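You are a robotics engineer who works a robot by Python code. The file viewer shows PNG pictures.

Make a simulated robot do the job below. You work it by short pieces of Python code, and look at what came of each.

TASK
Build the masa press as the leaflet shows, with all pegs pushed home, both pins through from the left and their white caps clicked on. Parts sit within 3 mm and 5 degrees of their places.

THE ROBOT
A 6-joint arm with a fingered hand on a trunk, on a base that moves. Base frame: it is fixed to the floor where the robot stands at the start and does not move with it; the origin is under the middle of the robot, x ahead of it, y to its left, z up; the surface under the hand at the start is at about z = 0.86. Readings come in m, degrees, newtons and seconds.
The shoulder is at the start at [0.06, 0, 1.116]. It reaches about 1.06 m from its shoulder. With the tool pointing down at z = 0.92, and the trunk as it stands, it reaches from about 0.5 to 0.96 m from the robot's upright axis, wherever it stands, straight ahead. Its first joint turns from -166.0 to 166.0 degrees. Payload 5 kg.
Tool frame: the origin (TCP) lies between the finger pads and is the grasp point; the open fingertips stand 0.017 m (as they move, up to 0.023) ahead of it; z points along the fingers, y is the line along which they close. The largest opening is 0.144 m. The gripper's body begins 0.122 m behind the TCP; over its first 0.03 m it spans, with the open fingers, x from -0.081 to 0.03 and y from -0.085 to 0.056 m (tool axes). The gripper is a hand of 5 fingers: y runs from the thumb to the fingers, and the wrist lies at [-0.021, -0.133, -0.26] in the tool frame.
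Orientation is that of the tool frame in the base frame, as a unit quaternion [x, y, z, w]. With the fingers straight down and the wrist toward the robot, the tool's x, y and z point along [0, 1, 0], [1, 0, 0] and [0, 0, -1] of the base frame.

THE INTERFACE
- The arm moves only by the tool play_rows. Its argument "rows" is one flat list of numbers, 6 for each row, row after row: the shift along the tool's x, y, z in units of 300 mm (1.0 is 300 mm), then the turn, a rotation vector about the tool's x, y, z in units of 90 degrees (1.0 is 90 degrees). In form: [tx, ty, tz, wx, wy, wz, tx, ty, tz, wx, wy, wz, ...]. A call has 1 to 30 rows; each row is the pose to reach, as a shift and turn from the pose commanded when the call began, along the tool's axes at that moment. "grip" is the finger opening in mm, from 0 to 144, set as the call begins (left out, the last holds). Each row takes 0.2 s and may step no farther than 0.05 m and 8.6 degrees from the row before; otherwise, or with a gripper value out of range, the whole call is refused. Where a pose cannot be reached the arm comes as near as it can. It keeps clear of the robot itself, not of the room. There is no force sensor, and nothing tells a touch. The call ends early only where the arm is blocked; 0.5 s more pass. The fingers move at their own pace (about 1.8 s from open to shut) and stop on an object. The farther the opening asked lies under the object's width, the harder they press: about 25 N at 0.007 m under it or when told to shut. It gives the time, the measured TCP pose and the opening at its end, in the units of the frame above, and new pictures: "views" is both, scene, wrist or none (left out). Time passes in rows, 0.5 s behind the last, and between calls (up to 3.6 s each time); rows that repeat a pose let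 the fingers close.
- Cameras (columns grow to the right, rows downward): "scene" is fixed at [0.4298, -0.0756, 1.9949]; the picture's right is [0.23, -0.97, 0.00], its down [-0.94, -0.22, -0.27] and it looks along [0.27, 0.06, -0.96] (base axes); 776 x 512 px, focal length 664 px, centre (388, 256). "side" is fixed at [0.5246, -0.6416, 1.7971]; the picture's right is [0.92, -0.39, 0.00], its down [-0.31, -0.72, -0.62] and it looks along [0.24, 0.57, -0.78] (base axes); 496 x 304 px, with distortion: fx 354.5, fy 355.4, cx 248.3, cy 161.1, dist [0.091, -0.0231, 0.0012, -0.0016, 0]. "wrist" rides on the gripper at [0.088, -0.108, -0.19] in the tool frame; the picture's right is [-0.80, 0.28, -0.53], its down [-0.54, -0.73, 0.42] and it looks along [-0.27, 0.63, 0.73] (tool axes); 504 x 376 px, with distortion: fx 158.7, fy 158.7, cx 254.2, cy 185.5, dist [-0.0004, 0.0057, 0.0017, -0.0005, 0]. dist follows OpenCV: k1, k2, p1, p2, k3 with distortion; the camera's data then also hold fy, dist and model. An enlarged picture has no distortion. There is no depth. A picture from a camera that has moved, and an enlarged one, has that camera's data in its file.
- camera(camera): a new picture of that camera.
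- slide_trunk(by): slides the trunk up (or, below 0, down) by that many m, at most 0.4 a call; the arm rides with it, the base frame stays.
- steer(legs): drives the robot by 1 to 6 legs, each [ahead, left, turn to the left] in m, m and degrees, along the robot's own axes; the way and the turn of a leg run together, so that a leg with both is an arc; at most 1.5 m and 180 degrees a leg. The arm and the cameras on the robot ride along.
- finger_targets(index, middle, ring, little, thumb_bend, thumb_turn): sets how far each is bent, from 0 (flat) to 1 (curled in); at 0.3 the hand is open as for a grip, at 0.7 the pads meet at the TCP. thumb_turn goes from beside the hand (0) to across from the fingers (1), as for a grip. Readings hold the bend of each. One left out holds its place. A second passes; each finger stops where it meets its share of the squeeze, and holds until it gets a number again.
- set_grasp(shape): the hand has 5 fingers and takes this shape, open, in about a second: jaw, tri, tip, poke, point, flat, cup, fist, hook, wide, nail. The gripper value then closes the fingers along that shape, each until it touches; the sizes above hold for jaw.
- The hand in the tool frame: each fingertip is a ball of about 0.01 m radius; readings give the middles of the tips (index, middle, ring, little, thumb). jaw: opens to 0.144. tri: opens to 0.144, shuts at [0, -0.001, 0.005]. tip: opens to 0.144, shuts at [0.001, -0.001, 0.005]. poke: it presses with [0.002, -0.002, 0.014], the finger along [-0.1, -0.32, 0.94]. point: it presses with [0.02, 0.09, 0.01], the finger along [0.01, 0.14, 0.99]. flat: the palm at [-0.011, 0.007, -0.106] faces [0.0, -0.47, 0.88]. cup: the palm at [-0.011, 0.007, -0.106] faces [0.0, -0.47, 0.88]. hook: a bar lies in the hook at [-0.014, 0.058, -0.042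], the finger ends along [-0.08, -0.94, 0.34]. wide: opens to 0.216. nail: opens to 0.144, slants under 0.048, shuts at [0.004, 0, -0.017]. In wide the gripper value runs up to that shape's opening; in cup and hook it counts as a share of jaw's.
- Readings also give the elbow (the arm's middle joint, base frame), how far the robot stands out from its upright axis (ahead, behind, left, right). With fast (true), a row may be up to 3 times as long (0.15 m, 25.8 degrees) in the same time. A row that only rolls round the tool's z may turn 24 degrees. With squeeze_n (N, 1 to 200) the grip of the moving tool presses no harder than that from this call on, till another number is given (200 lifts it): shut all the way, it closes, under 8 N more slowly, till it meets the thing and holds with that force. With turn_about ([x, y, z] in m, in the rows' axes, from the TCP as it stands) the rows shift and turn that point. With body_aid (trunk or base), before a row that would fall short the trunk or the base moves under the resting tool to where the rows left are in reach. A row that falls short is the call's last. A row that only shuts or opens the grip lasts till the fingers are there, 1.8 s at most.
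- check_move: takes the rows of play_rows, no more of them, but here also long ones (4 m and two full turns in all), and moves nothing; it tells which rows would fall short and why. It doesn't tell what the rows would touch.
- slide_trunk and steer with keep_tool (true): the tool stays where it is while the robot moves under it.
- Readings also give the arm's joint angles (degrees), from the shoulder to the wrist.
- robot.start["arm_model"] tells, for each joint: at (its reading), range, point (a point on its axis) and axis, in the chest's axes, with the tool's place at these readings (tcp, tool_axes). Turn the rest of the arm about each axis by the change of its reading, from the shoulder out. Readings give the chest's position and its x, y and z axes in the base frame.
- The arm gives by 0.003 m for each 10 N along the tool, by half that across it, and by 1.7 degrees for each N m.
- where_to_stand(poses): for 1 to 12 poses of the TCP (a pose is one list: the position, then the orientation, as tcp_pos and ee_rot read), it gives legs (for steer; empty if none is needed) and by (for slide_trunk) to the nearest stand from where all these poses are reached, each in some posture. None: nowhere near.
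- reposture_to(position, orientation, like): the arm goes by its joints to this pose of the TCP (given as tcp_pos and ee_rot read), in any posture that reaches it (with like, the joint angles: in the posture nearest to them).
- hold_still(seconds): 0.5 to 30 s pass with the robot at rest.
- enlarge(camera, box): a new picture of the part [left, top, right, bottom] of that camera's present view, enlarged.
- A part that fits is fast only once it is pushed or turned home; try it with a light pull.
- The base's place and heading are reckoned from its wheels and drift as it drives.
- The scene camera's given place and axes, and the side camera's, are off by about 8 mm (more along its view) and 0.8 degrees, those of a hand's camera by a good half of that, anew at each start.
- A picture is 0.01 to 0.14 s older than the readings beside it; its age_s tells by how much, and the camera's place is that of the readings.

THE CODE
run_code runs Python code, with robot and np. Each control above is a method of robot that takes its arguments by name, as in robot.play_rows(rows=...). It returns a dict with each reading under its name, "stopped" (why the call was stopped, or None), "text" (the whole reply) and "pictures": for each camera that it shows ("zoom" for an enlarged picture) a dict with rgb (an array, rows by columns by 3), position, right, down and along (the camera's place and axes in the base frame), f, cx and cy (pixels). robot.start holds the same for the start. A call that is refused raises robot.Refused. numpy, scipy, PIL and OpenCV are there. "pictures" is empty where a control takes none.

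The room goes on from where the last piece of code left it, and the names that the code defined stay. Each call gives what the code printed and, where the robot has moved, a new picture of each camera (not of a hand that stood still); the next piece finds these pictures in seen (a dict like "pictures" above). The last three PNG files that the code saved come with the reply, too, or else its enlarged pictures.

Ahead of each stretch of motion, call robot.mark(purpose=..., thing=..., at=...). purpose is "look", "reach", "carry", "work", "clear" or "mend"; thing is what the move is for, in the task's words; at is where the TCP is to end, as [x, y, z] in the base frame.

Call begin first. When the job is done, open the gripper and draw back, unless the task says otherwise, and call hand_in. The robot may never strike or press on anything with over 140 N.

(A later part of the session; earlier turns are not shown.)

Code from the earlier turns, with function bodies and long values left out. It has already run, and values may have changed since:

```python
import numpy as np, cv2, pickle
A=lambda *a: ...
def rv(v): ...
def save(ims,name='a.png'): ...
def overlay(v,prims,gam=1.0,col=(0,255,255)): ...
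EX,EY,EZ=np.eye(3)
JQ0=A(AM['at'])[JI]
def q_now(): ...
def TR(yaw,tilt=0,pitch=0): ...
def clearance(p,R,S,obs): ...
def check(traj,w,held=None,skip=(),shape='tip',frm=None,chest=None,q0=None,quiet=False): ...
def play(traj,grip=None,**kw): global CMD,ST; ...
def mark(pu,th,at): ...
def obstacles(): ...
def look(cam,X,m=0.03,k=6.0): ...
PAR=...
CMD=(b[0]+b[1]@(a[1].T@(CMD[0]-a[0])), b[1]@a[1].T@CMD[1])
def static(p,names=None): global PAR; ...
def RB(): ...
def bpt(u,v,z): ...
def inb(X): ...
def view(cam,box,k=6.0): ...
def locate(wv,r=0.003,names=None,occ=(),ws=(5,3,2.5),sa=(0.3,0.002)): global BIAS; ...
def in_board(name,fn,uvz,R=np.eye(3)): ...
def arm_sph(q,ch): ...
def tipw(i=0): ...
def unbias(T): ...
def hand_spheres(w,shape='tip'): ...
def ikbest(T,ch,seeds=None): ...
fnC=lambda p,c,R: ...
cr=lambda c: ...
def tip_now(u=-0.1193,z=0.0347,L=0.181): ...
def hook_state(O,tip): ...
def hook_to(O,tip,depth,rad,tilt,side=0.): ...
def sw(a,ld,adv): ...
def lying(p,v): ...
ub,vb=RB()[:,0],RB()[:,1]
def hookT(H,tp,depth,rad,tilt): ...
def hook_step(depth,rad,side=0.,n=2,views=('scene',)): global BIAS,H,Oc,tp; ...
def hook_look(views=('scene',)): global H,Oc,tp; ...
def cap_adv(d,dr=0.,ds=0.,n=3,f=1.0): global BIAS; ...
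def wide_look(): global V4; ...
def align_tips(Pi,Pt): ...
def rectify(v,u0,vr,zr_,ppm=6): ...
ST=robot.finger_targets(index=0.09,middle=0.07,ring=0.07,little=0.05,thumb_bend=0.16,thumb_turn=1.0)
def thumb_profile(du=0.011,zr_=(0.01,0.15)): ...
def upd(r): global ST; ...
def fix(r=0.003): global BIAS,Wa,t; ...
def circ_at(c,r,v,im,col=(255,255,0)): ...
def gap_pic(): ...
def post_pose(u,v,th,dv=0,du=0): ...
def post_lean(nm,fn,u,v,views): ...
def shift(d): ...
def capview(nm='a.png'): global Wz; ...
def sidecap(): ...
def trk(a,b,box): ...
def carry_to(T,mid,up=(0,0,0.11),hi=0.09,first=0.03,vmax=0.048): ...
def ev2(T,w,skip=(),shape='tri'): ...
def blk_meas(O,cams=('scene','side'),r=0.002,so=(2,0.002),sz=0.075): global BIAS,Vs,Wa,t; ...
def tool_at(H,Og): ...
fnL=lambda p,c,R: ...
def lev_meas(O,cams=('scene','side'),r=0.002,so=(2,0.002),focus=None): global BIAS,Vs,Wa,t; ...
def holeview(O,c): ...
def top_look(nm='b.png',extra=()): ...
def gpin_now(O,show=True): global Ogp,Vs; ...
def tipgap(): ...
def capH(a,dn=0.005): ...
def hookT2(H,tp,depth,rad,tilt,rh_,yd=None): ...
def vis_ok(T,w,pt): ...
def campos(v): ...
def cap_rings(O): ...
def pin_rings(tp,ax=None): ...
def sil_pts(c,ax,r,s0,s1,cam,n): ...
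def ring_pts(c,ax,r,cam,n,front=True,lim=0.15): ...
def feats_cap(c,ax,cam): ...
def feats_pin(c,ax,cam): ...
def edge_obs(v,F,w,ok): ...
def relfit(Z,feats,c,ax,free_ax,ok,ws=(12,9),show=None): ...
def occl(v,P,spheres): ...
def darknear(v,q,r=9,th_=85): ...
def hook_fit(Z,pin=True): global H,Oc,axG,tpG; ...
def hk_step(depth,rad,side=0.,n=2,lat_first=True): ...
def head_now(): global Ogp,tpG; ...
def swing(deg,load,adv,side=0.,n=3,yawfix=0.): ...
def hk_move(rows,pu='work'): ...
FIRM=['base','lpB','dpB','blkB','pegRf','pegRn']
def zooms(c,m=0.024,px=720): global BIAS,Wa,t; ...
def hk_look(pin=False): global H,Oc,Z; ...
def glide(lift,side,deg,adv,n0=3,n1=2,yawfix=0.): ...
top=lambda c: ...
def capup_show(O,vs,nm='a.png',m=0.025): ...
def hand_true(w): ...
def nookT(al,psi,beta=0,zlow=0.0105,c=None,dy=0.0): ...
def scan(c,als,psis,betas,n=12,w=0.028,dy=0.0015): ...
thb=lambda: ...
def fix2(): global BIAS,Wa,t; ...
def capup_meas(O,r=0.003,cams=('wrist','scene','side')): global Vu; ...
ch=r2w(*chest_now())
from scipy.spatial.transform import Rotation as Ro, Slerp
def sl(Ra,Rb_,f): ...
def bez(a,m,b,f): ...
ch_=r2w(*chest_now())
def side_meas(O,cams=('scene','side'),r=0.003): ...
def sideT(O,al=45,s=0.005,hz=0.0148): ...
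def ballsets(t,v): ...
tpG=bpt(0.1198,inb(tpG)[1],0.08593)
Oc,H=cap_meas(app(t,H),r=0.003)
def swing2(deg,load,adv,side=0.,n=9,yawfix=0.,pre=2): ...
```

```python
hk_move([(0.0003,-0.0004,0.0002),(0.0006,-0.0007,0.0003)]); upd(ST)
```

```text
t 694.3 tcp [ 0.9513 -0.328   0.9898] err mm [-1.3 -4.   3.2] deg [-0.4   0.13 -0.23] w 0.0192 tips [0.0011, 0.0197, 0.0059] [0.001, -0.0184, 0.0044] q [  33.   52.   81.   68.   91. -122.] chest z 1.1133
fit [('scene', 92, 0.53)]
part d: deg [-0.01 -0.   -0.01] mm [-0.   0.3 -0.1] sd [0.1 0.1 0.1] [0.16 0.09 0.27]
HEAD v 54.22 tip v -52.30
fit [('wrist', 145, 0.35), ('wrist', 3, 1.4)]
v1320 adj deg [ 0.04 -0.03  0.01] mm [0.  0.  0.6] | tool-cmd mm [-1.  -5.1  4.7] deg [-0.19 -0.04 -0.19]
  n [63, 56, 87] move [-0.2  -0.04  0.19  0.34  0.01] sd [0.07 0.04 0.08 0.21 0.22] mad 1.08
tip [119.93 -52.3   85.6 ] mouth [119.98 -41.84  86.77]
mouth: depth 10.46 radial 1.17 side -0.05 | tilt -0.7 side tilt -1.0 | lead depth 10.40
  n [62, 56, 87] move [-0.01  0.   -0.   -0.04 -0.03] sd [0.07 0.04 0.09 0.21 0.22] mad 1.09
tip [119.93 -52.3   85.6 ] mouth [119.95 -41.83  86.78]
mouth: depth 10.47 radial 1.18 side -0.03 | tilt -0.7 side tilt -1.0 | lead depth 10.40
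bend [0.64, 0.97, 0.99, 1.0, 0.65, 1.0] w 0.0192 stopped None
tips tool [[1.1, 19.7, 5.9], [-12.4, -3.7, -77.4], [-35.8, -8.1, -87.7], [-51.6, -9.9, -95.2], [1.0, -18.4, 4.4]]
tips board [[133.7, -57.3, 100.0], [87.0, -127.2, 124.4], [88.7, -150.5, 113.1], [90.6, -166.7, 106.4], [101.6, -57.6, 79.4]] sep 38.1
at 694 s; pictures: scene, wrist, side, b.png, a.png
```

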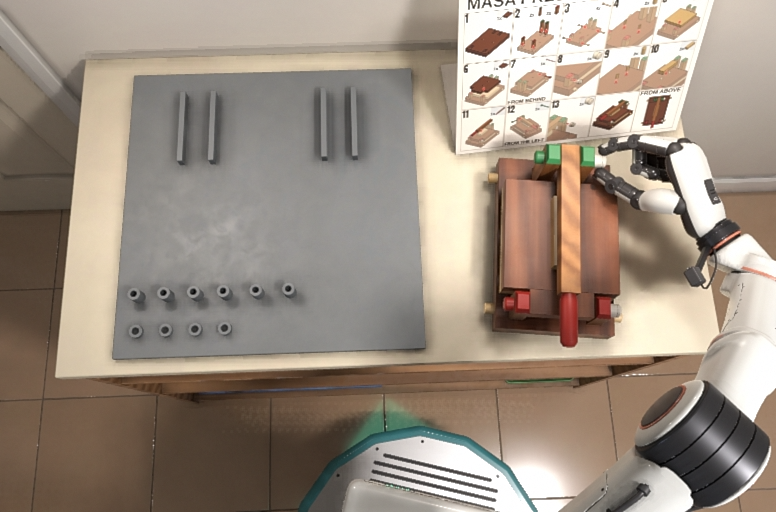

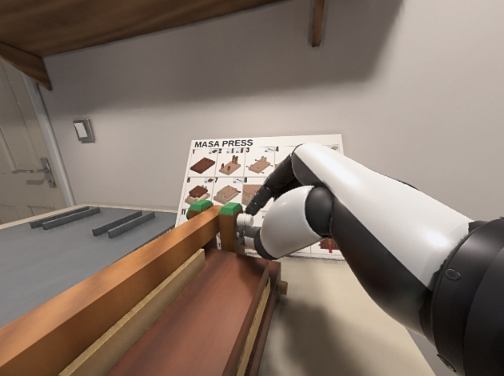

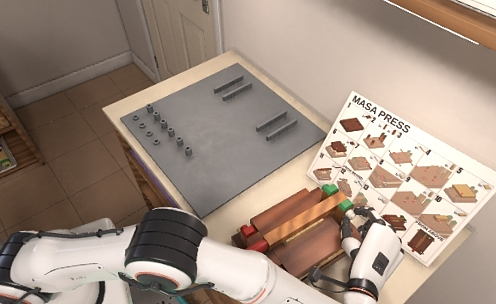

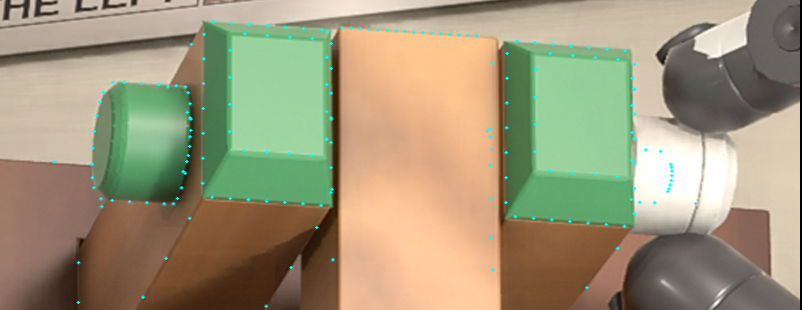

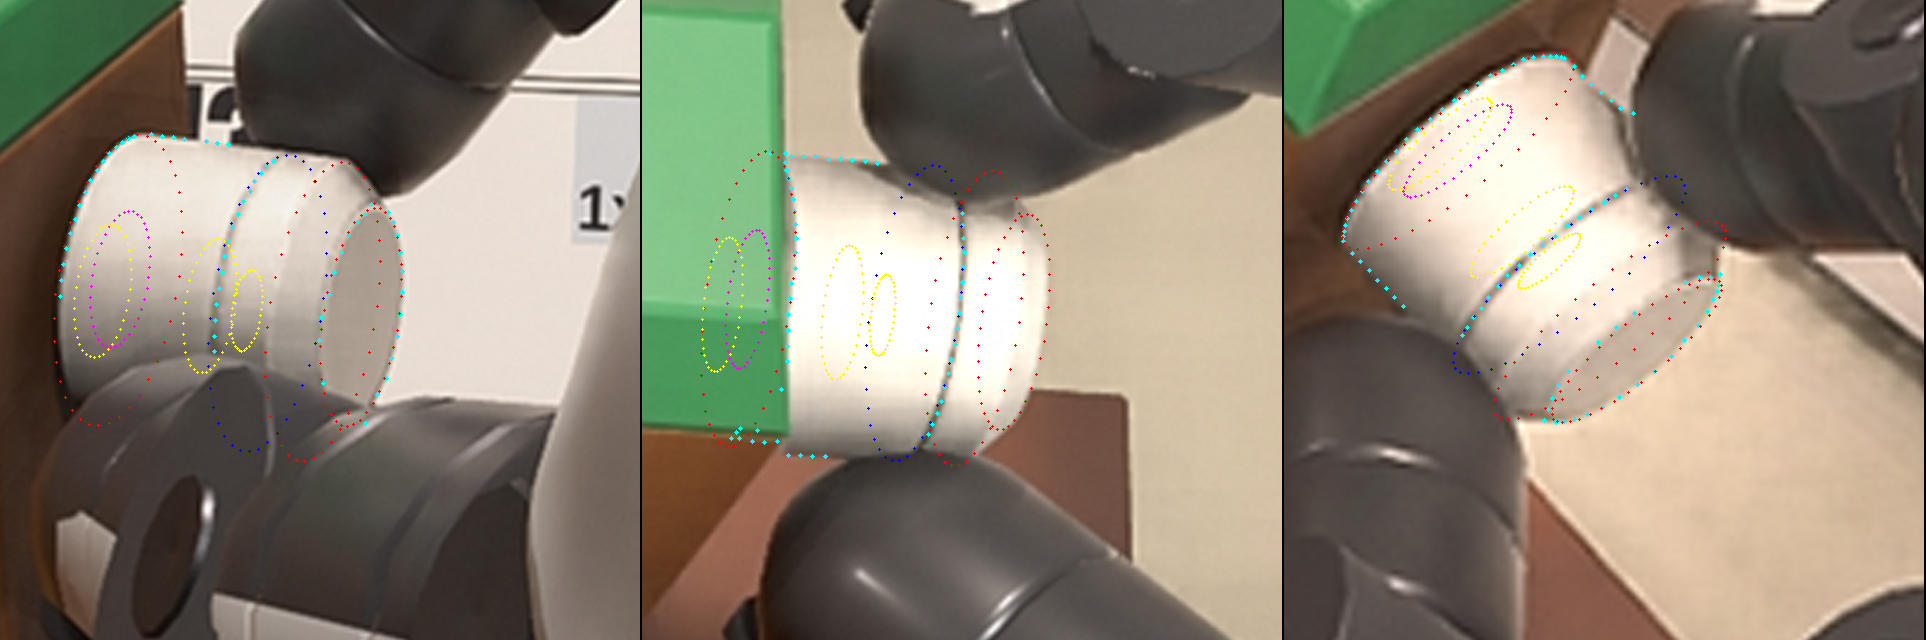

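```python
T1=shift(-EZ*0.0008); mark('clear','white cap',T1[0]); r=play([T1]); r=play([T1]*3,grip=0,squeeze_n=1.5); upd(ST); head_now(); hk_look()
```

```text
t 694.9 tcp [ 0.9499 -0.3289  0.9887] err mm [-2.7 -4.9  2.9] deg [-0.4   0.13 -0.23] w 0.0192 tips [0.0011, 0.0197, 0.0059] [0.001, -0.0184, 0.0044] q [  33.   53.   80.   68.   91. -122.] chest z 1.1132
t 696.0 tcp [ 0.95   -0.329   0.9889] err mm [-2.6 -5.   3.1] deg [-0.38  0.08 -0.14] w 0.0172 tips [0.0011, 0.0197, 0.0059] [0.0009, -0.0203, 0.0041] q [  33.   53.   80.   68.   91. -122.] chest z 1.1133
bend [0.63, 0.96, 0.98, 0.99, 0.65, 1.0] w 0.0172 stopped None
tips tool [[1.1, 19.7, 5.9], [-11.6, -5.9, -73.8], [-36.2, -8.6, -85.1], [-51.1, -10.4, -93.2], [0.9, -20.3, 4.1]]
tips board [[133.7, -57.3, 99.2], [86.3, -124.0, 120.9], [89.5, -148.9, 110.3], [90.8, -164.9, 104.6], [100.0, -57.8, 77.7]] sep 40.0
fit [('scene', 93, 0.53)]
part d: deg [-0. -0. -0.] mm [-0.3  0.2 -0.2] sd [0.1 0.1 0.1] [0.16 0.09 0.27]
HEAD v 54.82 tip v -51.69
fit [('wrist', 148, 0.38), ('wrist', 2, 0.14)]
v1327 adj deg [ 0.04 -0.02 -0.01] mm [ 0.  -0.2 -0.5] | tool-cmd mm [-1.  -5.3  4.2] deg [-0.15 -0.06 -0.2 ]
  n [58, 47, 85] move [ 0.8   0.15 -0.53 -3.74 -0.67] sd [0.08 0.05 0.08 0.26 0.24] mad 1.17
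tip [119.93 -51.69  85.6 ] mouth [119.45 -42.05  85.18]
mouth: depth 9.64 radial -0.43 side 0.47 | tilt -1.4 side tilt 2.8 | lead depth 9.52
  n [59, 49, 87] move [-0.1  -0.05  0.05  0.27  0.16] sd [0.08 0.06 0.09 0.25 0.27] mad 1.21
tip [119.93 -51.69  85.6 ] mouth [119.43 -42.08  85.17]
mouth: depth 9.61 radial -0.44 side 0.49 | tilt -1.2 side tilt 2.5 | lead depth 9.50
at 696 s; pictures: scene, wrist, side, b.png, a.png
```

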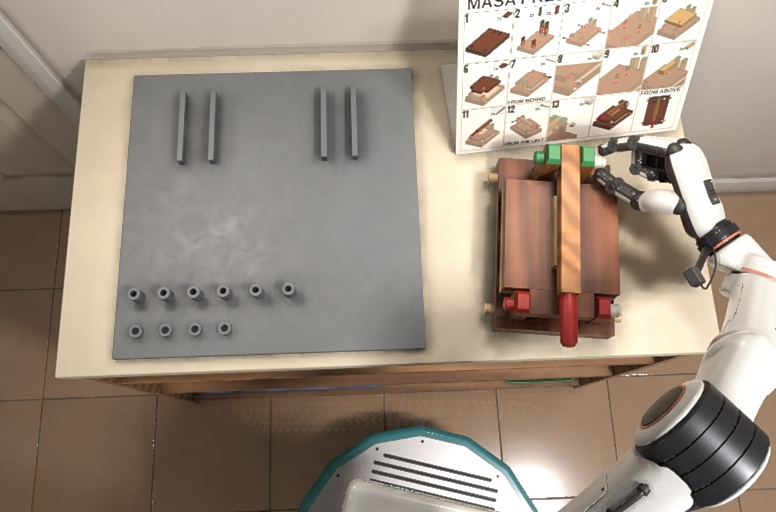

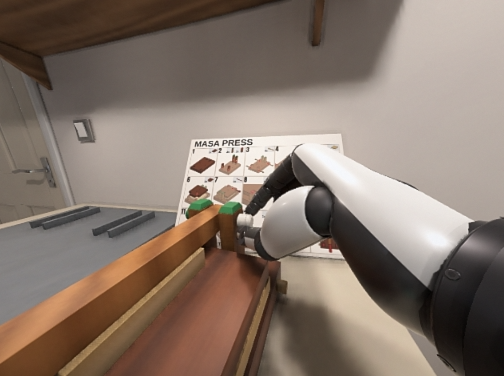

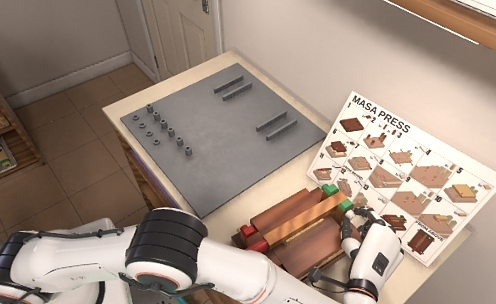

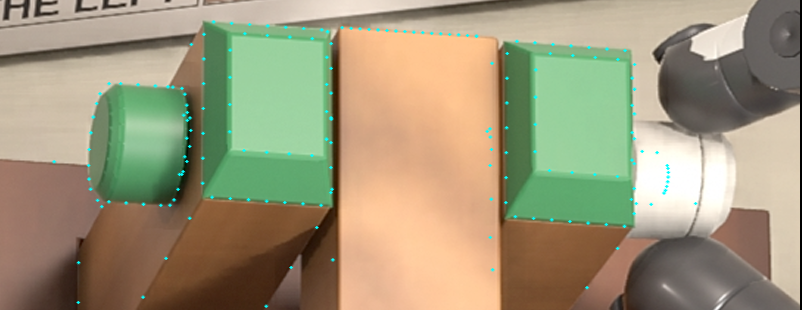

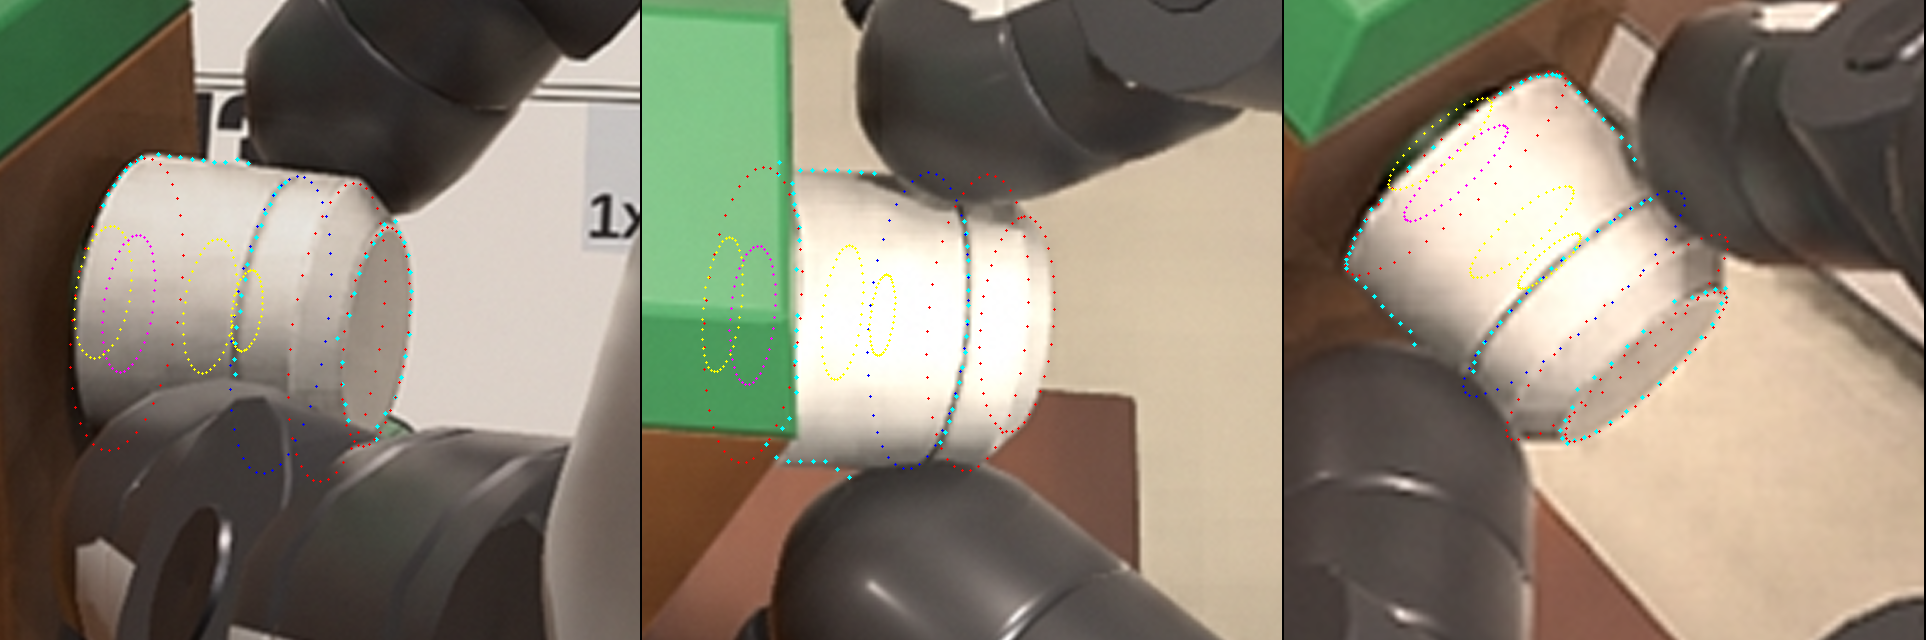

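```python
r=play([CMD]*3,grip=27); upd(ST); head_now(); Z=zooms(tpG-vb*0.006,px=640); hook_fit(Z,pin=False); hook_fit(Z,pin=False)
```

```text
t 697.6 tcp [ 0.9499 -0.3289  0.9886] err mm [-2.7 -4.9  2.8] deg [-0.5   0.04 -0.22] w 0.029 tips [-0.0007, 0.0244, 0.0047] [0.0004, -0.0247, 0.0031] q [  33.   53.   80.   68.   91. -122.] chest z 1.1133
bend [0.62, 0.93, 0.95, 0.96, 0.62, 1.0] w 0.029 stopped None
tips tool [[-0.7, 24.4, 4.7], [-12.6, -4.8, -67.2], [-34.8, -10.2, -78.8], [-52.3, -11.1, -87.9], [0.4, -24.7, 3.1]]
tips board [[137.8, -59.7, 100.9], [90.2, -120.1, 116.7], [90.0, -143.5, 106.3], [92.7, -162.0, 99.9], [96.1, -59.0, 74.9]] sep 49.1
fit [('scene', 95, 0.54)]
part d: deg [-0. -0. -0.] mm [-0.5  0.2 -0.3] sd [0.1 0.1 0.1] [0.16 0.09 0.27]
HEAD v 54.87 tip v -51.65
fit [('wrist', 144, 0.39), ('wrist', 2, 1.58)]
v1334 adj deg [-0.08 -0.17 -0.05] mm [ 0.1  0.3 -0.8] | tool-cmd mm [-1.  -5.   3.4] deg [-0.23 -0.23 -0.25]
  n [77, 59, 94] move [-0.23  0.42 -0.13  1.33 -0.03] sd [0.05 0.03 0.06 0.18 0.16] mad 1.17
tip [119.93 -51.65  85.6 ] mouth [119.74 -41.61  85.05]
mouth: depth 10.04 radial -0.56 side 0.18 | tilt -1.3 side tilt 1.2 | lead depth 9.93
  n [77, 59, 96] move [-0.01 -0.01  0.01 -0.03 -0.  ] sd [0.05 0.04 0.06 0.18 0.17] mad 1.02
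tip [119.93 -51.65  85.6 ] mouth [119.72 -41.62  85.05]
mouth: depth 10.03 radial -0.55 side 0.20 | tilt -1.3 side tilt 1.2 | lead depth 9.92
at 698 s; pictures: scene, wrist, side, b.png, a.png
```

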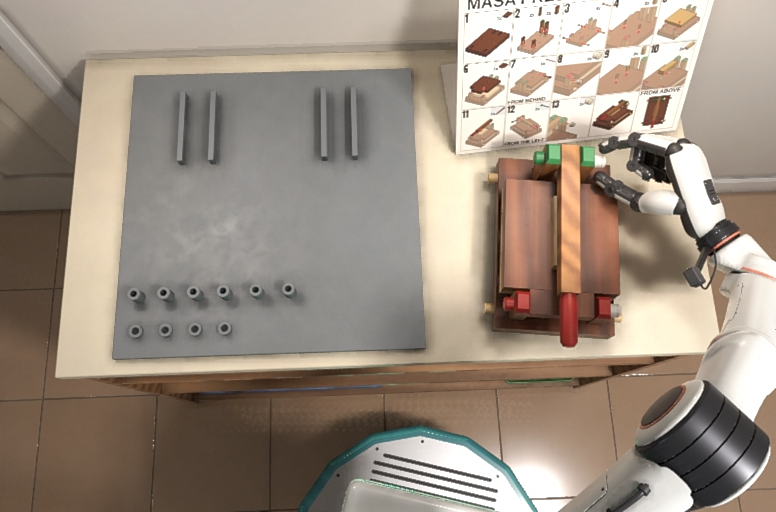

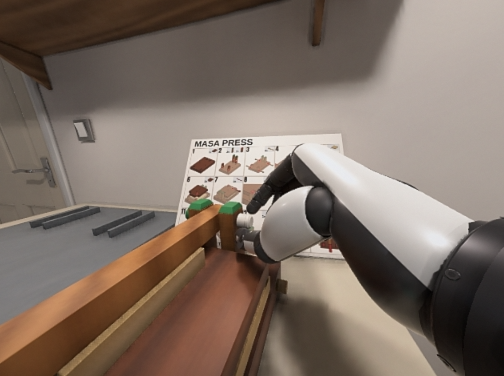

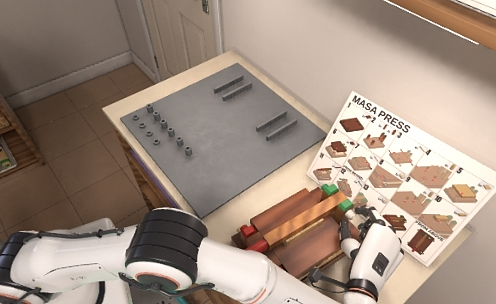

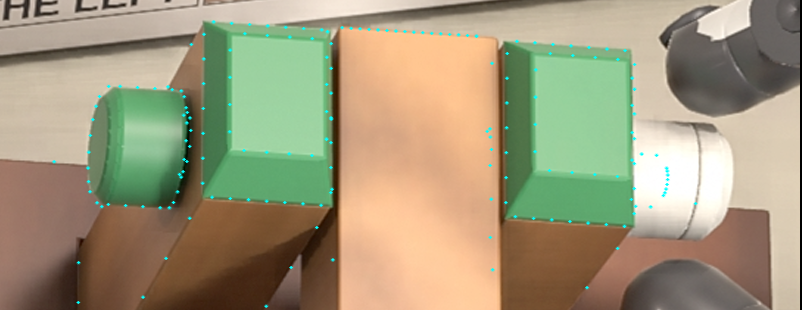

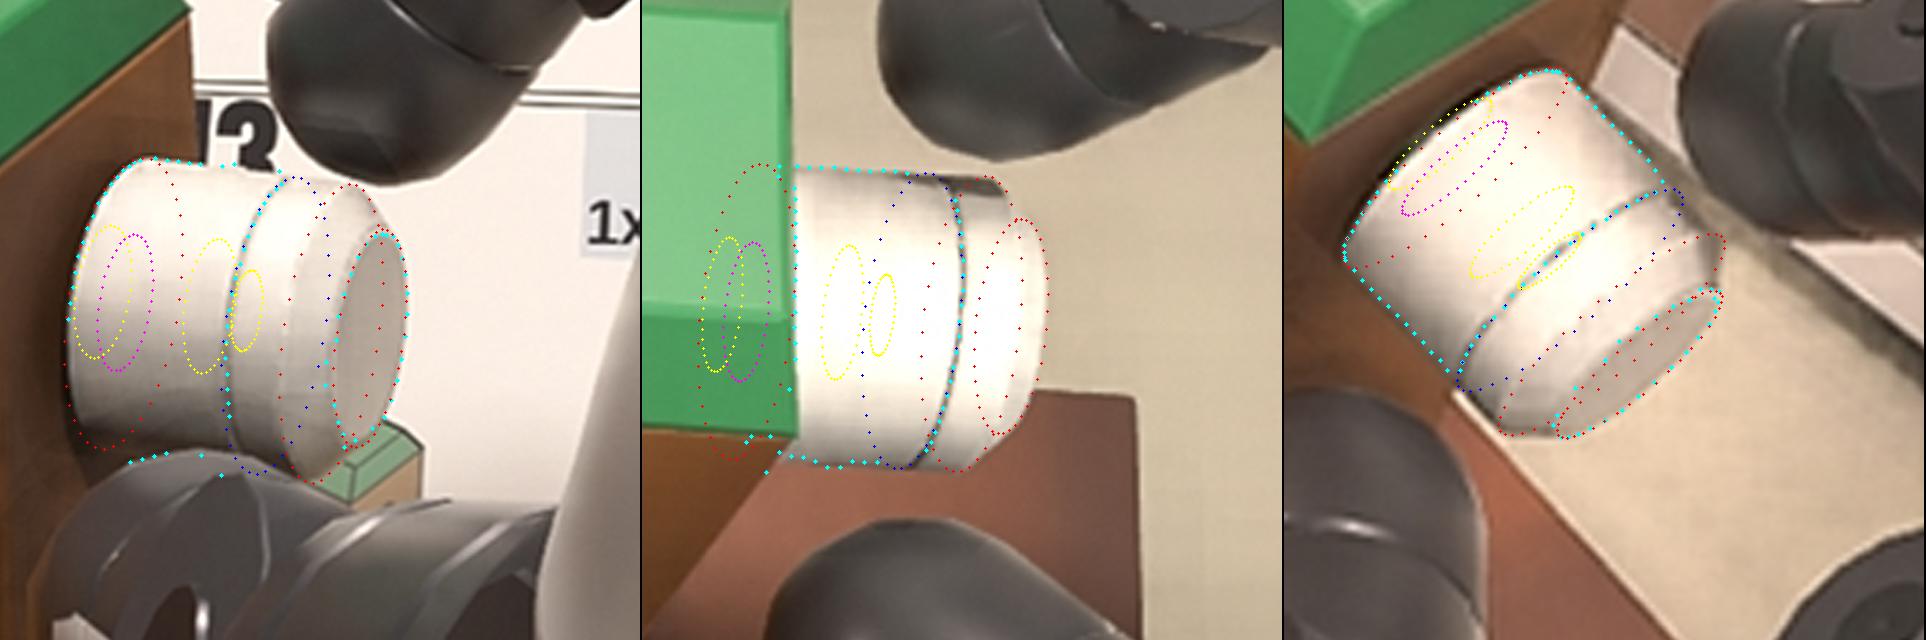

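```python
in_board('capG',fnC,inb(Oc[0]),RB().T@Oc[1])
for w in(0.114,0.134):
    S=np.array(hand_spheres(w,'tip')); print(w,(S[S[:,2]>-0.002]*1e3).round(1))
ctr=bpt(0.1198,(0.0549-0.0616)/2,0.0855)
for yaw in(-80.8,99.2):
  for tl in(-20,-10,0,10,20):
    R=rv(vb*np.radians(tl))@TR(yaw); T=(ctr-R[:,2]*0.007,R); b=ikbest(T,ch,[q_now(),JQ0,A(0,50,60,0,80,80),A(0,50,60,0,80,-80),A(20,50,60,60,80,-160),A(-20,50,60,-60,80,100)])
    c=clearance(T[0],T[1],hand_true(0.134),obstacles())
    print(yaw,tl,None if b is None else (round(b[0]),b[1].round()),{k:round(v*1e3) for k,v in c.items() if v<0.04})
```

```text
0.114 [[  0.  -67.    4.    9.8]
 [  1.   67.    5.    9.8]]
0.134 [[  0.  -77.    4.    9.8]
 [  1.   77.    5.    9.8]]
-80.8 -20 (63, array([ -6.,  28.,  94., -66.,  58., 110.])) {'postGL': 22, 'postGR': 9, 'dpB': 37, 'blkB': 39, 'levB': 12, 'pinG': 9, 'capG': 8}
-80.8 -10 (74, array([ -7.,  33.,  83., -63.,  71.,  92.])) {'postGL': 22, 'postGR': 8, 'dpB': 37, 'levB': 16, 'pinG': 9, 'capG': 8}
-80.8 0 (68, array([ -7.,  41.,  70., -64.,  86.,  76.])) {'postGL': 22, 'postGR': 9, 'dpB': 37, 'levB': 19, 'pinG': 9, 'capG': 8}
-80.8 10 (51, array([ -7.,  50.,  53., -70., 104.,  58.])) {'postGL': 23, 'postGR': 11, 'dpB': 37, 'levB': 21, 'pinG': 9, 'capG': 8}
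-80.8 20 (24, array([ -7.,  66.,  26., -85., 129.,  31.])) {'postGL': 23, 'postGR': 11, 'dpB': 36, 'levB': 21, 'pinG': 9, 'capG': 8}
99.2 -20 (30, array([  17.,   44.,   65.,   16.,   91., -162.])) {'postGL': 11, 'postGR': 19, 'dpB': 36, 'levB': 21, 'pinG': 8, 'capG': 9}
99.2 -10 (36, array([  15.,   53.,   49.,    4.,  106., -156.])) {'postGL': 11, 'postGR': 19, 'dpB': 36, 'levB': 21, 'pinG': 8, 'capG': 9}
99.2 0 None {'postGL': 10, 'postGR': 17, 'dpB': 36, 'levB': 19, 'pinG': 8, 'capG': 9}
99.2 10 None {'postGL': 8, 'postGR': 17, 'dpB': 36, 'levB': 16, 'pinG': 8, 'capG': 9}
99.2 20 None {'postGL': 9, 'postGR': 17, 'dpB': 36, 'levB': 14, 'pinG': 8, 'capG': 9}
at 698 s; pictures: none, as the robot has not moved
```

```python
S=np.array(hand_spheres(0.112,'tip')); print((S[S[:,2]>-0.075]*1e3).round(0))
for yaw,tls in((99.2,(-35,-30,-25,-20)),(-80.8,(-10,0,10))):
  for tl in tls:
    R=rv(vb*np.radians(tl))@TR(yaw); T=(ctr-R[:,2]*0.007,R); b=ikbest(T,ch,[q_now(),A(17,44,65,16,91,-162),A(-7,33,83,-63,71,92)])
    c=clearance(T[0],T[1],hand_true(0.112),obstacles())
    print(yaw,tl,None if b is None else (round(b[0]),b[1].round()),{k:round(v*1e3) for k,v in c.items() if v<0.04})
print([j['range'] for j in robot.start['arm_model']['joints']] if 'joints' in robot.start['arm_model'] else robot.start['arm_model'])
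```

```text
[[  0. -66.   4.  10.]
 [  0. -67.  -4.  10.]
 [  0. -68. -12.  11.]
 [  0. -69. -20.  11.]
 [  0. -69. -20.  11.]
 [  0. -69. -28.  12.]
 [  1. -70. -37.  12.]
 [  2. -70. -45.  12.]
 [  2. -71. -53.  13.]
 [  2. -71. -53.  13.]
 [  2. -70. -62.  14.]
 [  3. -68. -70.  16.]
 [  1.  66.   5.  10.]
 [  3.  67.  -6.  10.]
 [  4.  67. -16.  10.]
 [  4.  67. -16.  10.]
 [  6.  69. -26.  11.]
 [  8.  70. -36.  11.]
 [  9.  71. -47.  11.]
 [  9.  71. -47.  11.]
 [ 11.  66. -54.  12.]
 [ 12.  61. -61.  12.]
 [ 14.  56. -68.  12.]
 [-10.  42. -72.  13.]
 [-10.  40. -64.  13.]
 [-11.  38. -56.  13.]
 [-12.  36. -48.  12.]
 [-13.  34. -40.  12.]
 [-13.  34. -40.  12.]
 [-13.  24. -39.  12.]
 [-14.  15. -39.  11.]
 [-14.   5. -38.  11.]
 [-14.   5. -38.  11.]
 [-14.   2. -46.  11.]
 [-14.  -2. -53.  10.]
 [-14.  -5. -61.  10.]
 [-36.  36. -72.  13.]
 [-38.  33. -64.  13.]
 [-39.  29. -55.  12.]
 [-40.  26. -46.  12.]
 [-40.  26. -46.  12.]
 [-40.  16. -48.  12.]
 [-39.   7. -49.  11.]
 [-39.  -3. -51.  11.]
 [-39.  -3. -51.  11.]
 [-38.  -6. -59.  11.]
 [-38.  -8. -67.  10.]
 [-63.  25. -72.  13.]
 [-64.  22. -64.  12.]
 [-64.  18. -56.  12.]
 [-64.  18. -56.  12.]
 [-62.  10. -57.  12.]
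 [-60.   2. -58.  11.]
 [-58.  -6. -59.  11.]
 [-58.  -6. -59.  11.]
 [-56.  -8. -67.  11.]
 [-54. -11. -74.  10.]]
99.2 -35 (61, array([  19.,   36.,   83., -103.,  -77.,   45.])) {'postGL': 9, 'postGR': 17, 'dpB': 36, 'levB': 19, 'pinG': -3, 'capG': -2}
99.2 -30 (58, array([  18.,   38.,   78., -106.,  -81.,   54.])) {'postGL': 10, 'postGR': 18, 'dpB': 36, 'levB': 20, 'pinG': -3, 'capG': -2}
99.2 -25 (55, array([  18.,   41.,   72., -109.,  -85.,   63.])) {'postGL': 11, 'postGR': 18, 'dpB': 36, 'levB': 21, 'pinG': -3, 'capG': -2}
99.2 -20 (54, array([  17.,   44.,   65., -110.,  -91.,   72.])) {'postGL': 11, 'postGR': 19, 'dpB': 36, 'levB': 21, 'pinG': -3, 'capG': -2}
-80.8 -10 (74, array([ -7.,  33.,  83., -63.,  71.,  92.])) {'postGL': 13, 'postGR': 8, 'dpB': 37, 'levB': 16, 'pinG': -2, 'capG': -3}
-80.8 0 (68, array([ -7.,  41.,  70., -64.,  86.,  76.])) {'postGL': 13, 'postGR': 9, 'dpB': 37, 'levB': 19, 'pinG': -2, 'capG': -3}
-80.8 10 (51, array([ -7.,  50.,  53., -70., 104.,  58.])) {'postGL': 13, 'postGR': 11, 'dpB': 37, 'levB': 21, 'pinG': -2, 'capG': -3}
{'at': [-12.02, -16.42, 0.0, 121.19, -23.32, 45.81, 6.56], 'range': [[-164.0, 164.0], [-84.0, 118.0], [0.0, 0.0], [2.0, 147.0], [-164.0, 164.0], [-164.0, 164.0], [-172.0, 172.0]], 'point': [[0.0596, -0.0005, -0.1714], [0.0596, -0.0006, 0.0003], [0.0302, -0.0069, 0.102], [-0.0016, -0.0138, 0.3506], [0.1323, 0.0147, 0.355], [0.3962, 0.0709, 0.284], [0.4383, 0.0709, 0.2282]], 'axis': [[0.0004, 0.0006, -1.0], [-0.2082, 0.9781, 0.0005], [0.0, 0.0, 0.0], [-0.2082, 0.9781, 0.0005], [0.9459, 0.2014, -0.2545], [0.2222, 0.8605, -0.4584], [0.6021, 0.0004, -0.7984]], 'slides': [False, False, False, False, False, False, False], 'tcp': [0.5296, 0.0923, 0.0239], 'tool_axes': [[0.0, 1.0, 0.0005], [1.0, 0.0, 0.0004], [0.0004,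 0.0005, -1.0]]}
at 698 s; pictures: none, as the robot has not moved
```

```python
Rs=rv(vb*np.radians(-17))@TR(99.2); Ts=(ctr-Rs[:,2]*0.0055,Rs)
BIAS0=(A(-0.001,-0.004,0.0035),rv(np.radians(A(-0.5,0.3,0.))))
Tsu=(Ts[0]-BIAS0[0],BIAS0[1].T@Ts[1]); p0=CMD[0].copy()
w1=[(p0-vb*d+EZ*e,CMD[1]) for d,e in((0.006,0),(0.016,0.001),(0.027,0.008),(0.033,0.028))]
a=w1[-1][0]; b=Tsu[0]-Rs[:,2]*0.032; mid=bpt(0.105,-0.055,0.175)
w2=[(bez(a,mid,b,f),sl(CMD[1],Tsu[1],min(1,max(0,(f-0.03)/0.87)))) for f in np.linspace(0,1,18)[1:]]
r=check(w1+w2,0.03); print(np.round(r[0][::2]))
obs=obstacles()
for i,T in enumerate(w1+w2):
    w=0.029 if i<4 else min(0.136,0.029+0.08*0.2*(i-3+1.3))
    c=clearance(T[0]+BIAS0[0],T[1],hand_true(w),obs); k=min(c,key=c.get); print(i,round(w*1e3),k,round(c[k]*1e3),end=' | ')
print(min(min(clearance(np.zeros(3),np.eye(3),arm_sph(q,ch_),obs).values()) for q in r[0]))
print(max(np.degrees(Ro.from_matrix(x[1].T@y[1]).magnitude()) for x,y in zip(w2,w2[1:])))
```

```text
rows 21 | hand [('postGL', -7, 20), ('postGR', -7, 20), ('capG', 3, 0), ('levB', 6, 20)] | held [] | ik bad [] | q end [  16.   44.   62.   12.   97. -160.] max dq [2. 2. 3. 5. 3. 4.] min|q5| 91.0
[[  33.   53.   80.   68.   91. -122.]
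 [  34.   54.   77.   66.   92. -121.]
 [  35.   53.   75.   65.   93. -117.]
 [  34.   52.   71.   57.   96. -120.]
 [  33.   52.   65.   48.  101. -124.]
 [  31.   52.   59.   39.  105. -130.]
 [  29.   51.   54.   31.  108. -136.]
 [  26.   50.   52.   24.  110. -143.]
 [  23.   49.   52.   17.  109. -150.]
 [  20.   46.   55.   12.  105. -157.]
 [  17.   44.   60.   10.   99. -160.]]
0 29 capG 3 | 1 29 capG 8 | 2 29 capG 16 | 3 29 capG 23 | 4 66 capG 33 | 5 82 capG 42 | 6 98 capG 51 | 7 114 capG 59 | 8 130 dpB 64 | 9 136 dpB 69 | 10 136 capG 73 | 11 136 capG 74 | 12 136 capG 73 | 13 136 capG 72 | 14 136 capG 70 | 15 136 postGL 62 | 16 136 postGL 50 | 17 136 postGL 38 | 18 136 postGL 27 | 19 136 postGL 23 | 20 136 pinG 19 | 0.12249241850132409
6.420725267392524
at 698 s; pictures: none, as the robot has not moved
```

```python
mid=bpt(0.105,-0.052,0.155)
w2=[(bez(a,mid,b,f),sl(CMD[1],Tsu[1],min(1,max(0,(f-0.02)/0.9)))) for f in np.linspace(0,1,16)[1:]]
cm=[]
for i,T in enumerate(w2):
    w=min(0.136,0.029+0.08*0.2*(i+2.3)); c=clearance(T[0]+BIAS0[0],T[1],hand_true(w),obs); cm.append(min(c.values()))
    c=clearance(T[0]+BIAS0[0],T[1],hand_true(min(0.136,0.029+0.07*0.2*(i+1))),obs); cm.append(min(c.values()))
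print((A(cm)*1e3).round()); assert min(cm)>0.015
r=check(w1+w2,0.136,quiet=True); assert not r[1]
mark('clear','white cap',w1[-1][0]); r=play(w1)
mark('reach','white cap',w2[-1][0]); r=play(w2,grip=136,squeeze_n=30); upd(ST)
Wa=view('wrist',[20,60,400,376],2.5); t=locate([Wa],r=0.006); BIAS=(t[0]-CMD[0],t[1]@CMD[1].T); print(BIAS[0]*1e3,[np.round(inb(tipw(i))*1000,1).tolist() for i in (0,4)])
vs=[Wa]+[look(k,bpt(0.12,0,0.1),0.11,k=4) for k in('scene','side')]
save([overlay(v.around(bpt(0.12,0,0.1),0.10,640),static(PAR),0.8) for v in vs],'a.png')
```

```text
[32. 28. 40. 34. 47. 41. 49. 46. 50. 52. 54. 56. 59. 60. 62. 62. 59. 59. 52. 52. 42. 42. 32. 32. 24. 24. 21. 21. 19. 19.]
t 698.9 tcp [ 0.9584 -0.3599  1.0176] err mm [ 0.5 -3.4  3.8] deg [-0.49  0.24 -0.3 ] w 0.0294 tips [-0.0007, 0.0244, 0.0047] [-0.0002, -0.0254, 0.0044] q [  35.   53.   75.   64.   92. -117.] chest z 1.1132
t 702.5 tcp [ 0.9351 -0.2707  1.0214] err mm [-1.4 -2.4  3.8] deg [-0.49  0.46 -0.08] w 0.1321 tips [0.0007, 0.0783, 0.0057] [-0.0001, -0.0792, 0.0039] q [  17.   44.   61.   11.   98. -160.] chest z 1.1133
bend [0.32, 0.93, 0.95, 0.96, 0.32, 0.98] w 0.1321 stopped None
tips tool [[0.7, 78.3, 5.7], [-12.6, -4.8, -67.2], [-34.8, -10.2, -78.8], [-51.5, -11.0, -86.9], [-0.1, -79.2, 3.9]]
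tips board [[110.1, 73.9, 115.9], [100.4, -9.4, 189.1], [118.0, -14.9, 206.9], [131.5, -15.8, 219.6], [109.6, -83.6, 117.3]] sep 157.5
fit [('wrist', 633, 0.52)]
v1338 adj deg [-0.15  0.49  0.27] mm [-0.1  3.7  1.4] | tool-cmd mm [-1.  -1.4  4.8] deg [-0.39  0.25  0.02]
[-1.0352 -1.3765  4.7957] [[110.2, 77.6, 117.1], [110.5, -79.9, 118.8]]
at 703 s; pictures: scene, wrist, side, a.png
```

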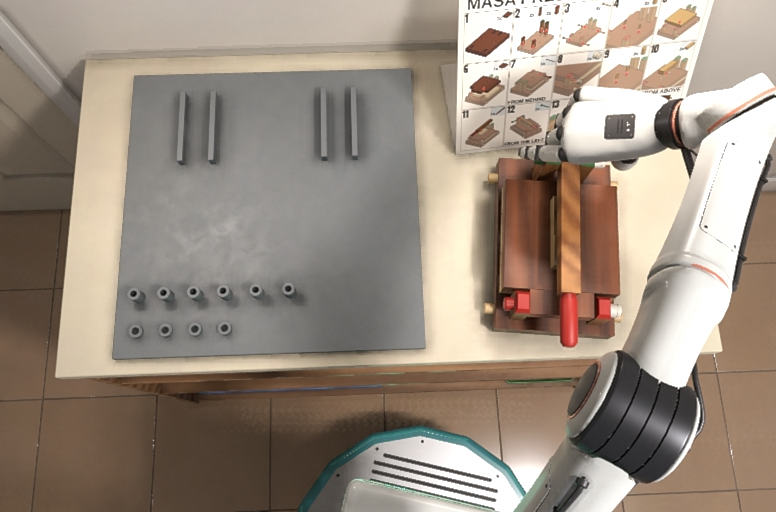

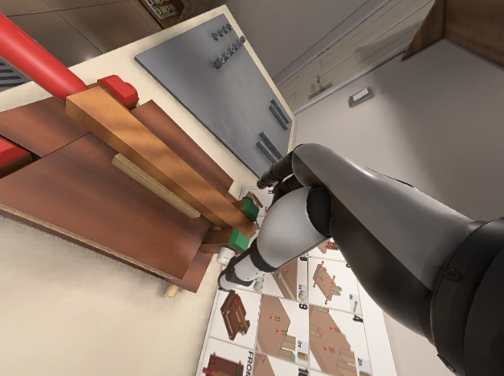

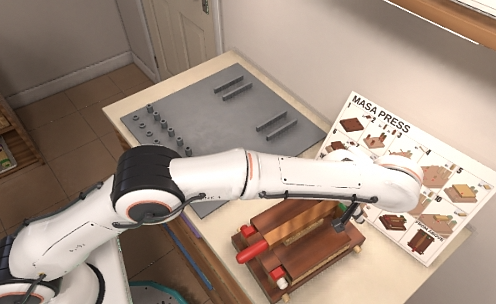

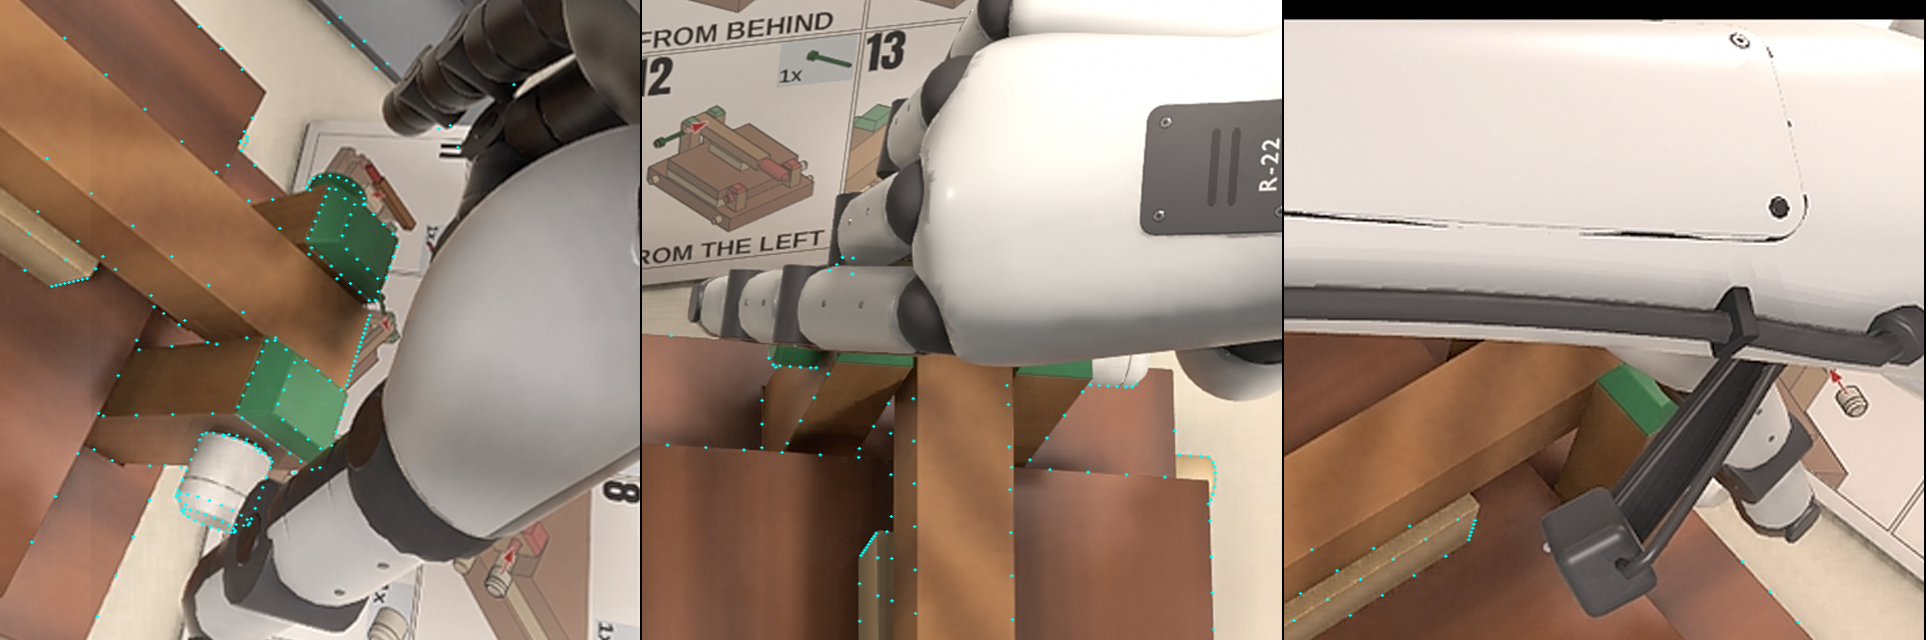

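```python
Tu=unbias(Ts); p0=CMD[0].copy(); way=[(p0+(Tu[0]-p0)*f,sl(CMD[1],Tu[1],min(1,2*f))) for f in(0.3,0.65,0.9,1)]
mark('reach','white cap',Tu[0]); r=play(way); upd(ST)
def span_look():
    global Wa,t,BIAS
    Wa=view('wrist',[20,60,400,376],2.5); t=locate([Wa],r=0.003,names=FIRM); BIAS=(t[0]-CMD[0],t[1]@CMD[1].T); print(BIAS[0]*1e3,[np.round(inb(tipw(i))*1000,1).tolist() for i in (0,4)])
    c1=bpt(0.12,-0.055,0.087); c2=bpt(0.12,0.05,0.087)
    vs=[look('wrist',c1,0.04,k=6).around(c1,0.035,480),look('wrist',c2,0.04,k=6).around(c2,0.035,480),look('side',c1,0.04,k=6).around(c1,0.035,480),look('scene',c2,0.04,k=6).around(c2,0.035,480)]
    save([overlay(v,static(PAR),0.75) for v in vs],'a.png')
span_look()
```

```text
t 703.7 tcp [ 0.9446 -0.272   0.9874] err mm [-1.2 -2.6  1.7] deg [-0.39  0.52 -0.05] w 0.1321 tips [0.0007, 0.0783, 0.0057] [-0.0001, -0.0792, 0.0039] q [  17.   47.   60.   12.   96. -160.] chest z 1.1133
bend [0.32, 0.93, 0.95, 0.96, 0.32, 0.98] w 0.1321 stopped None
tips tool [[0.7, 78.3, 5.7], [-12.6, -4.8, -67.2], [-34.8, -10.2, -78.8], [-51.5, -11.0, -86.9], [-0.1, -79.2, 3.9]]
tips board [[119.2, 75.0, 85.1], [110.6, -8.2, 158.7], [128.4, -13.6, 176.3], [142.0, -14.4, 188.9], [119.4, -82.6, 87.1]] sep 157.5
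fit [('wrist', 237, 0.37)]
v1341 adj deg [0.12 0.03 0.  ] mm [ 0.3 -1.4 -0.8] | tool-cmd mm [-0.7 -2.7  4. ] deg [-0.26  0.28  0.02]
[-0.7403 -2.7477  4.0177] [[119.3, 73.6, 84.5], [119.5, -83.9, 86.1]]
at 704 s; pictures: scene, wrist, side, a.png
```

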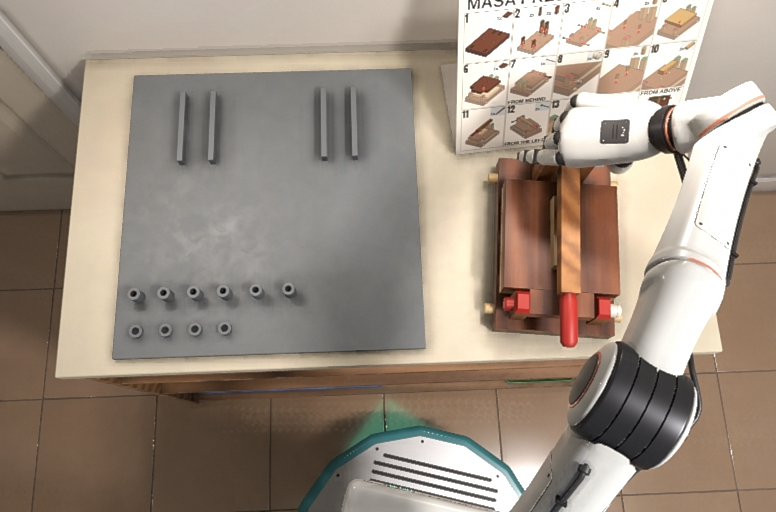

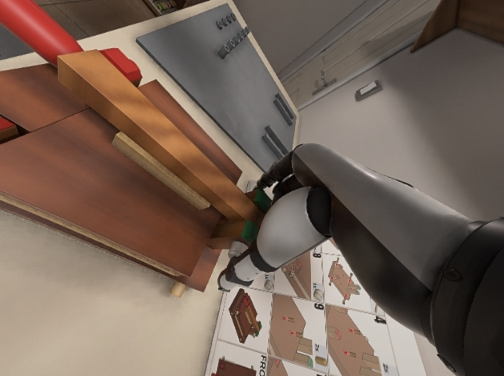

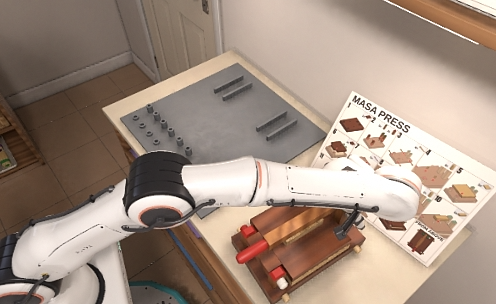

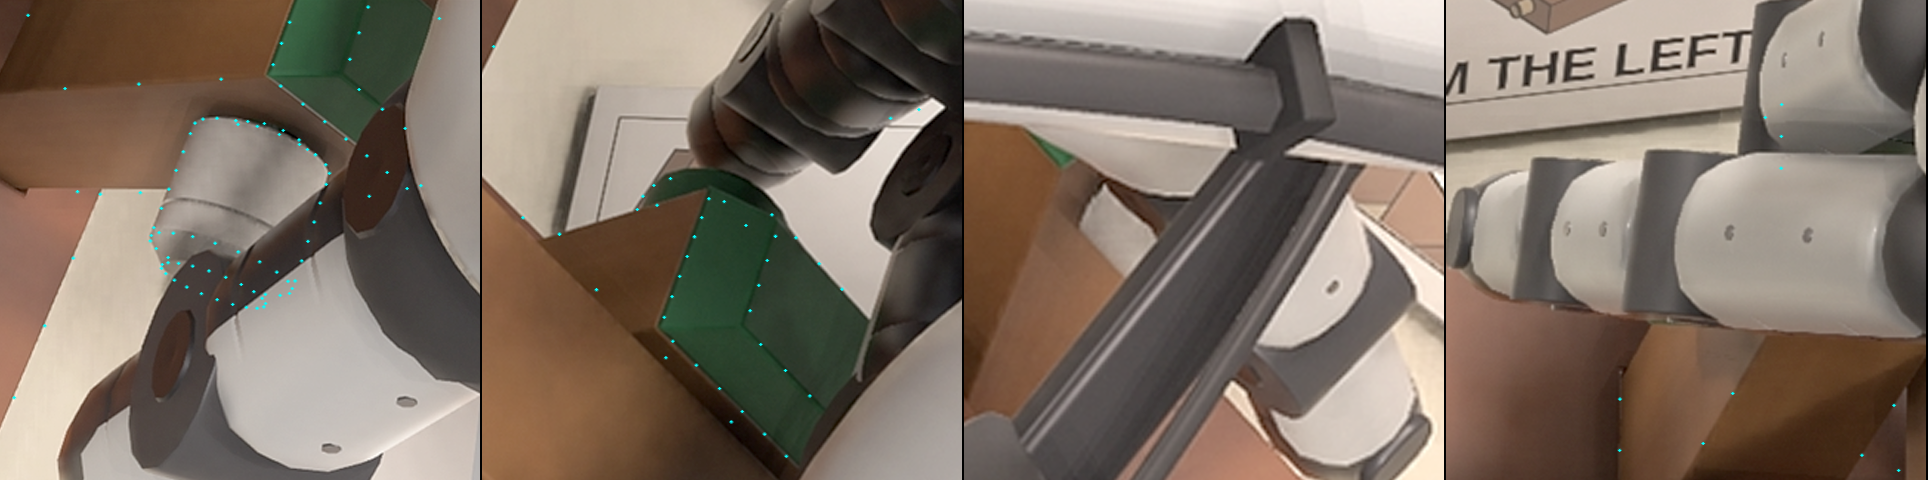

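```python
T1=shift(vb*0.002+EZ*0.0015+ub*0.0003); mark('work','white cap',T1[0]); r=play([T1,T1]); r=play([T1],grip=0,squeeze_n=6); r=play([T1]); upd(ST); span_look()
```

```text
t 704.2 tcp [ 0.9437 -0.2716  0.991 ] err mm [-2.  -4.2  3.8] deg [-0.38  0.4  -0.05] w 0.1321 tips [0.0007, 0.0783, 0.0057] [-0.0001, -0.0792, 0.0039] q [  16.   47.   60.   12.   95. -160.] chest z 1.1154
t 709.4 tcp [ 0.9436 -0.2718  0.991 ] err mm [-2.1 -4.4  3.8] deg [-0.38  0.4  -0.05] w 0.1141 tips [0.0005, 0.0648, 0.0063] [-0.0005, -0.0671, 0.0052] q [  16.   47.   60.   12.   95. -160.] chest z 1.1154
t 709.7 tcp [ 0.9436 -0.2718  0.991 ] err mm [-2.1 -4.4  3.8] deg [-0.38  0.4  -0.05] w 0.1141 tips [0.0005, 0.0648, 0.0063] [-0.0005, -0.0671, 0.0052] q [  16.   47.   60.   12.   95. -160.] chest z 1.1154
bend [0.39, 1.0, 1.0, 1.0, 0.38, 0.98] w 0.1141 stopped None
tips tool [[0.5, 64.8, 6.3], [-12.2, -3.0, -83.0], [-35.6, -6.8, -92.6], [-52.5, -8.3, -100.0], [-0.5, -67.1, 5.2]]
tips board [[119.9, 62.1, 85.5], [106.0, -5.9, 174.4], [125.6, -9.8, 190.4], [139.6, -11.3, 202.4], [120.6, -69.8, 86.5]] sep 131.9
fit [('wrist', 237, 0.4)]
v1346 adj deg [-0.01 -0.06 -0.03] mm [0.4 0.2 0.3] | tool-cmd mm [-0.4 -2.5  4.3] deg [-0.28  0.23 -0.  ]
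[-0.3891 -2.5265  4.271 ] [[120.3, 62.2, 85.7], [120.9, -69.7, 86.8]]
at 711 s; pictures: scene, wrist, side, a.png
```

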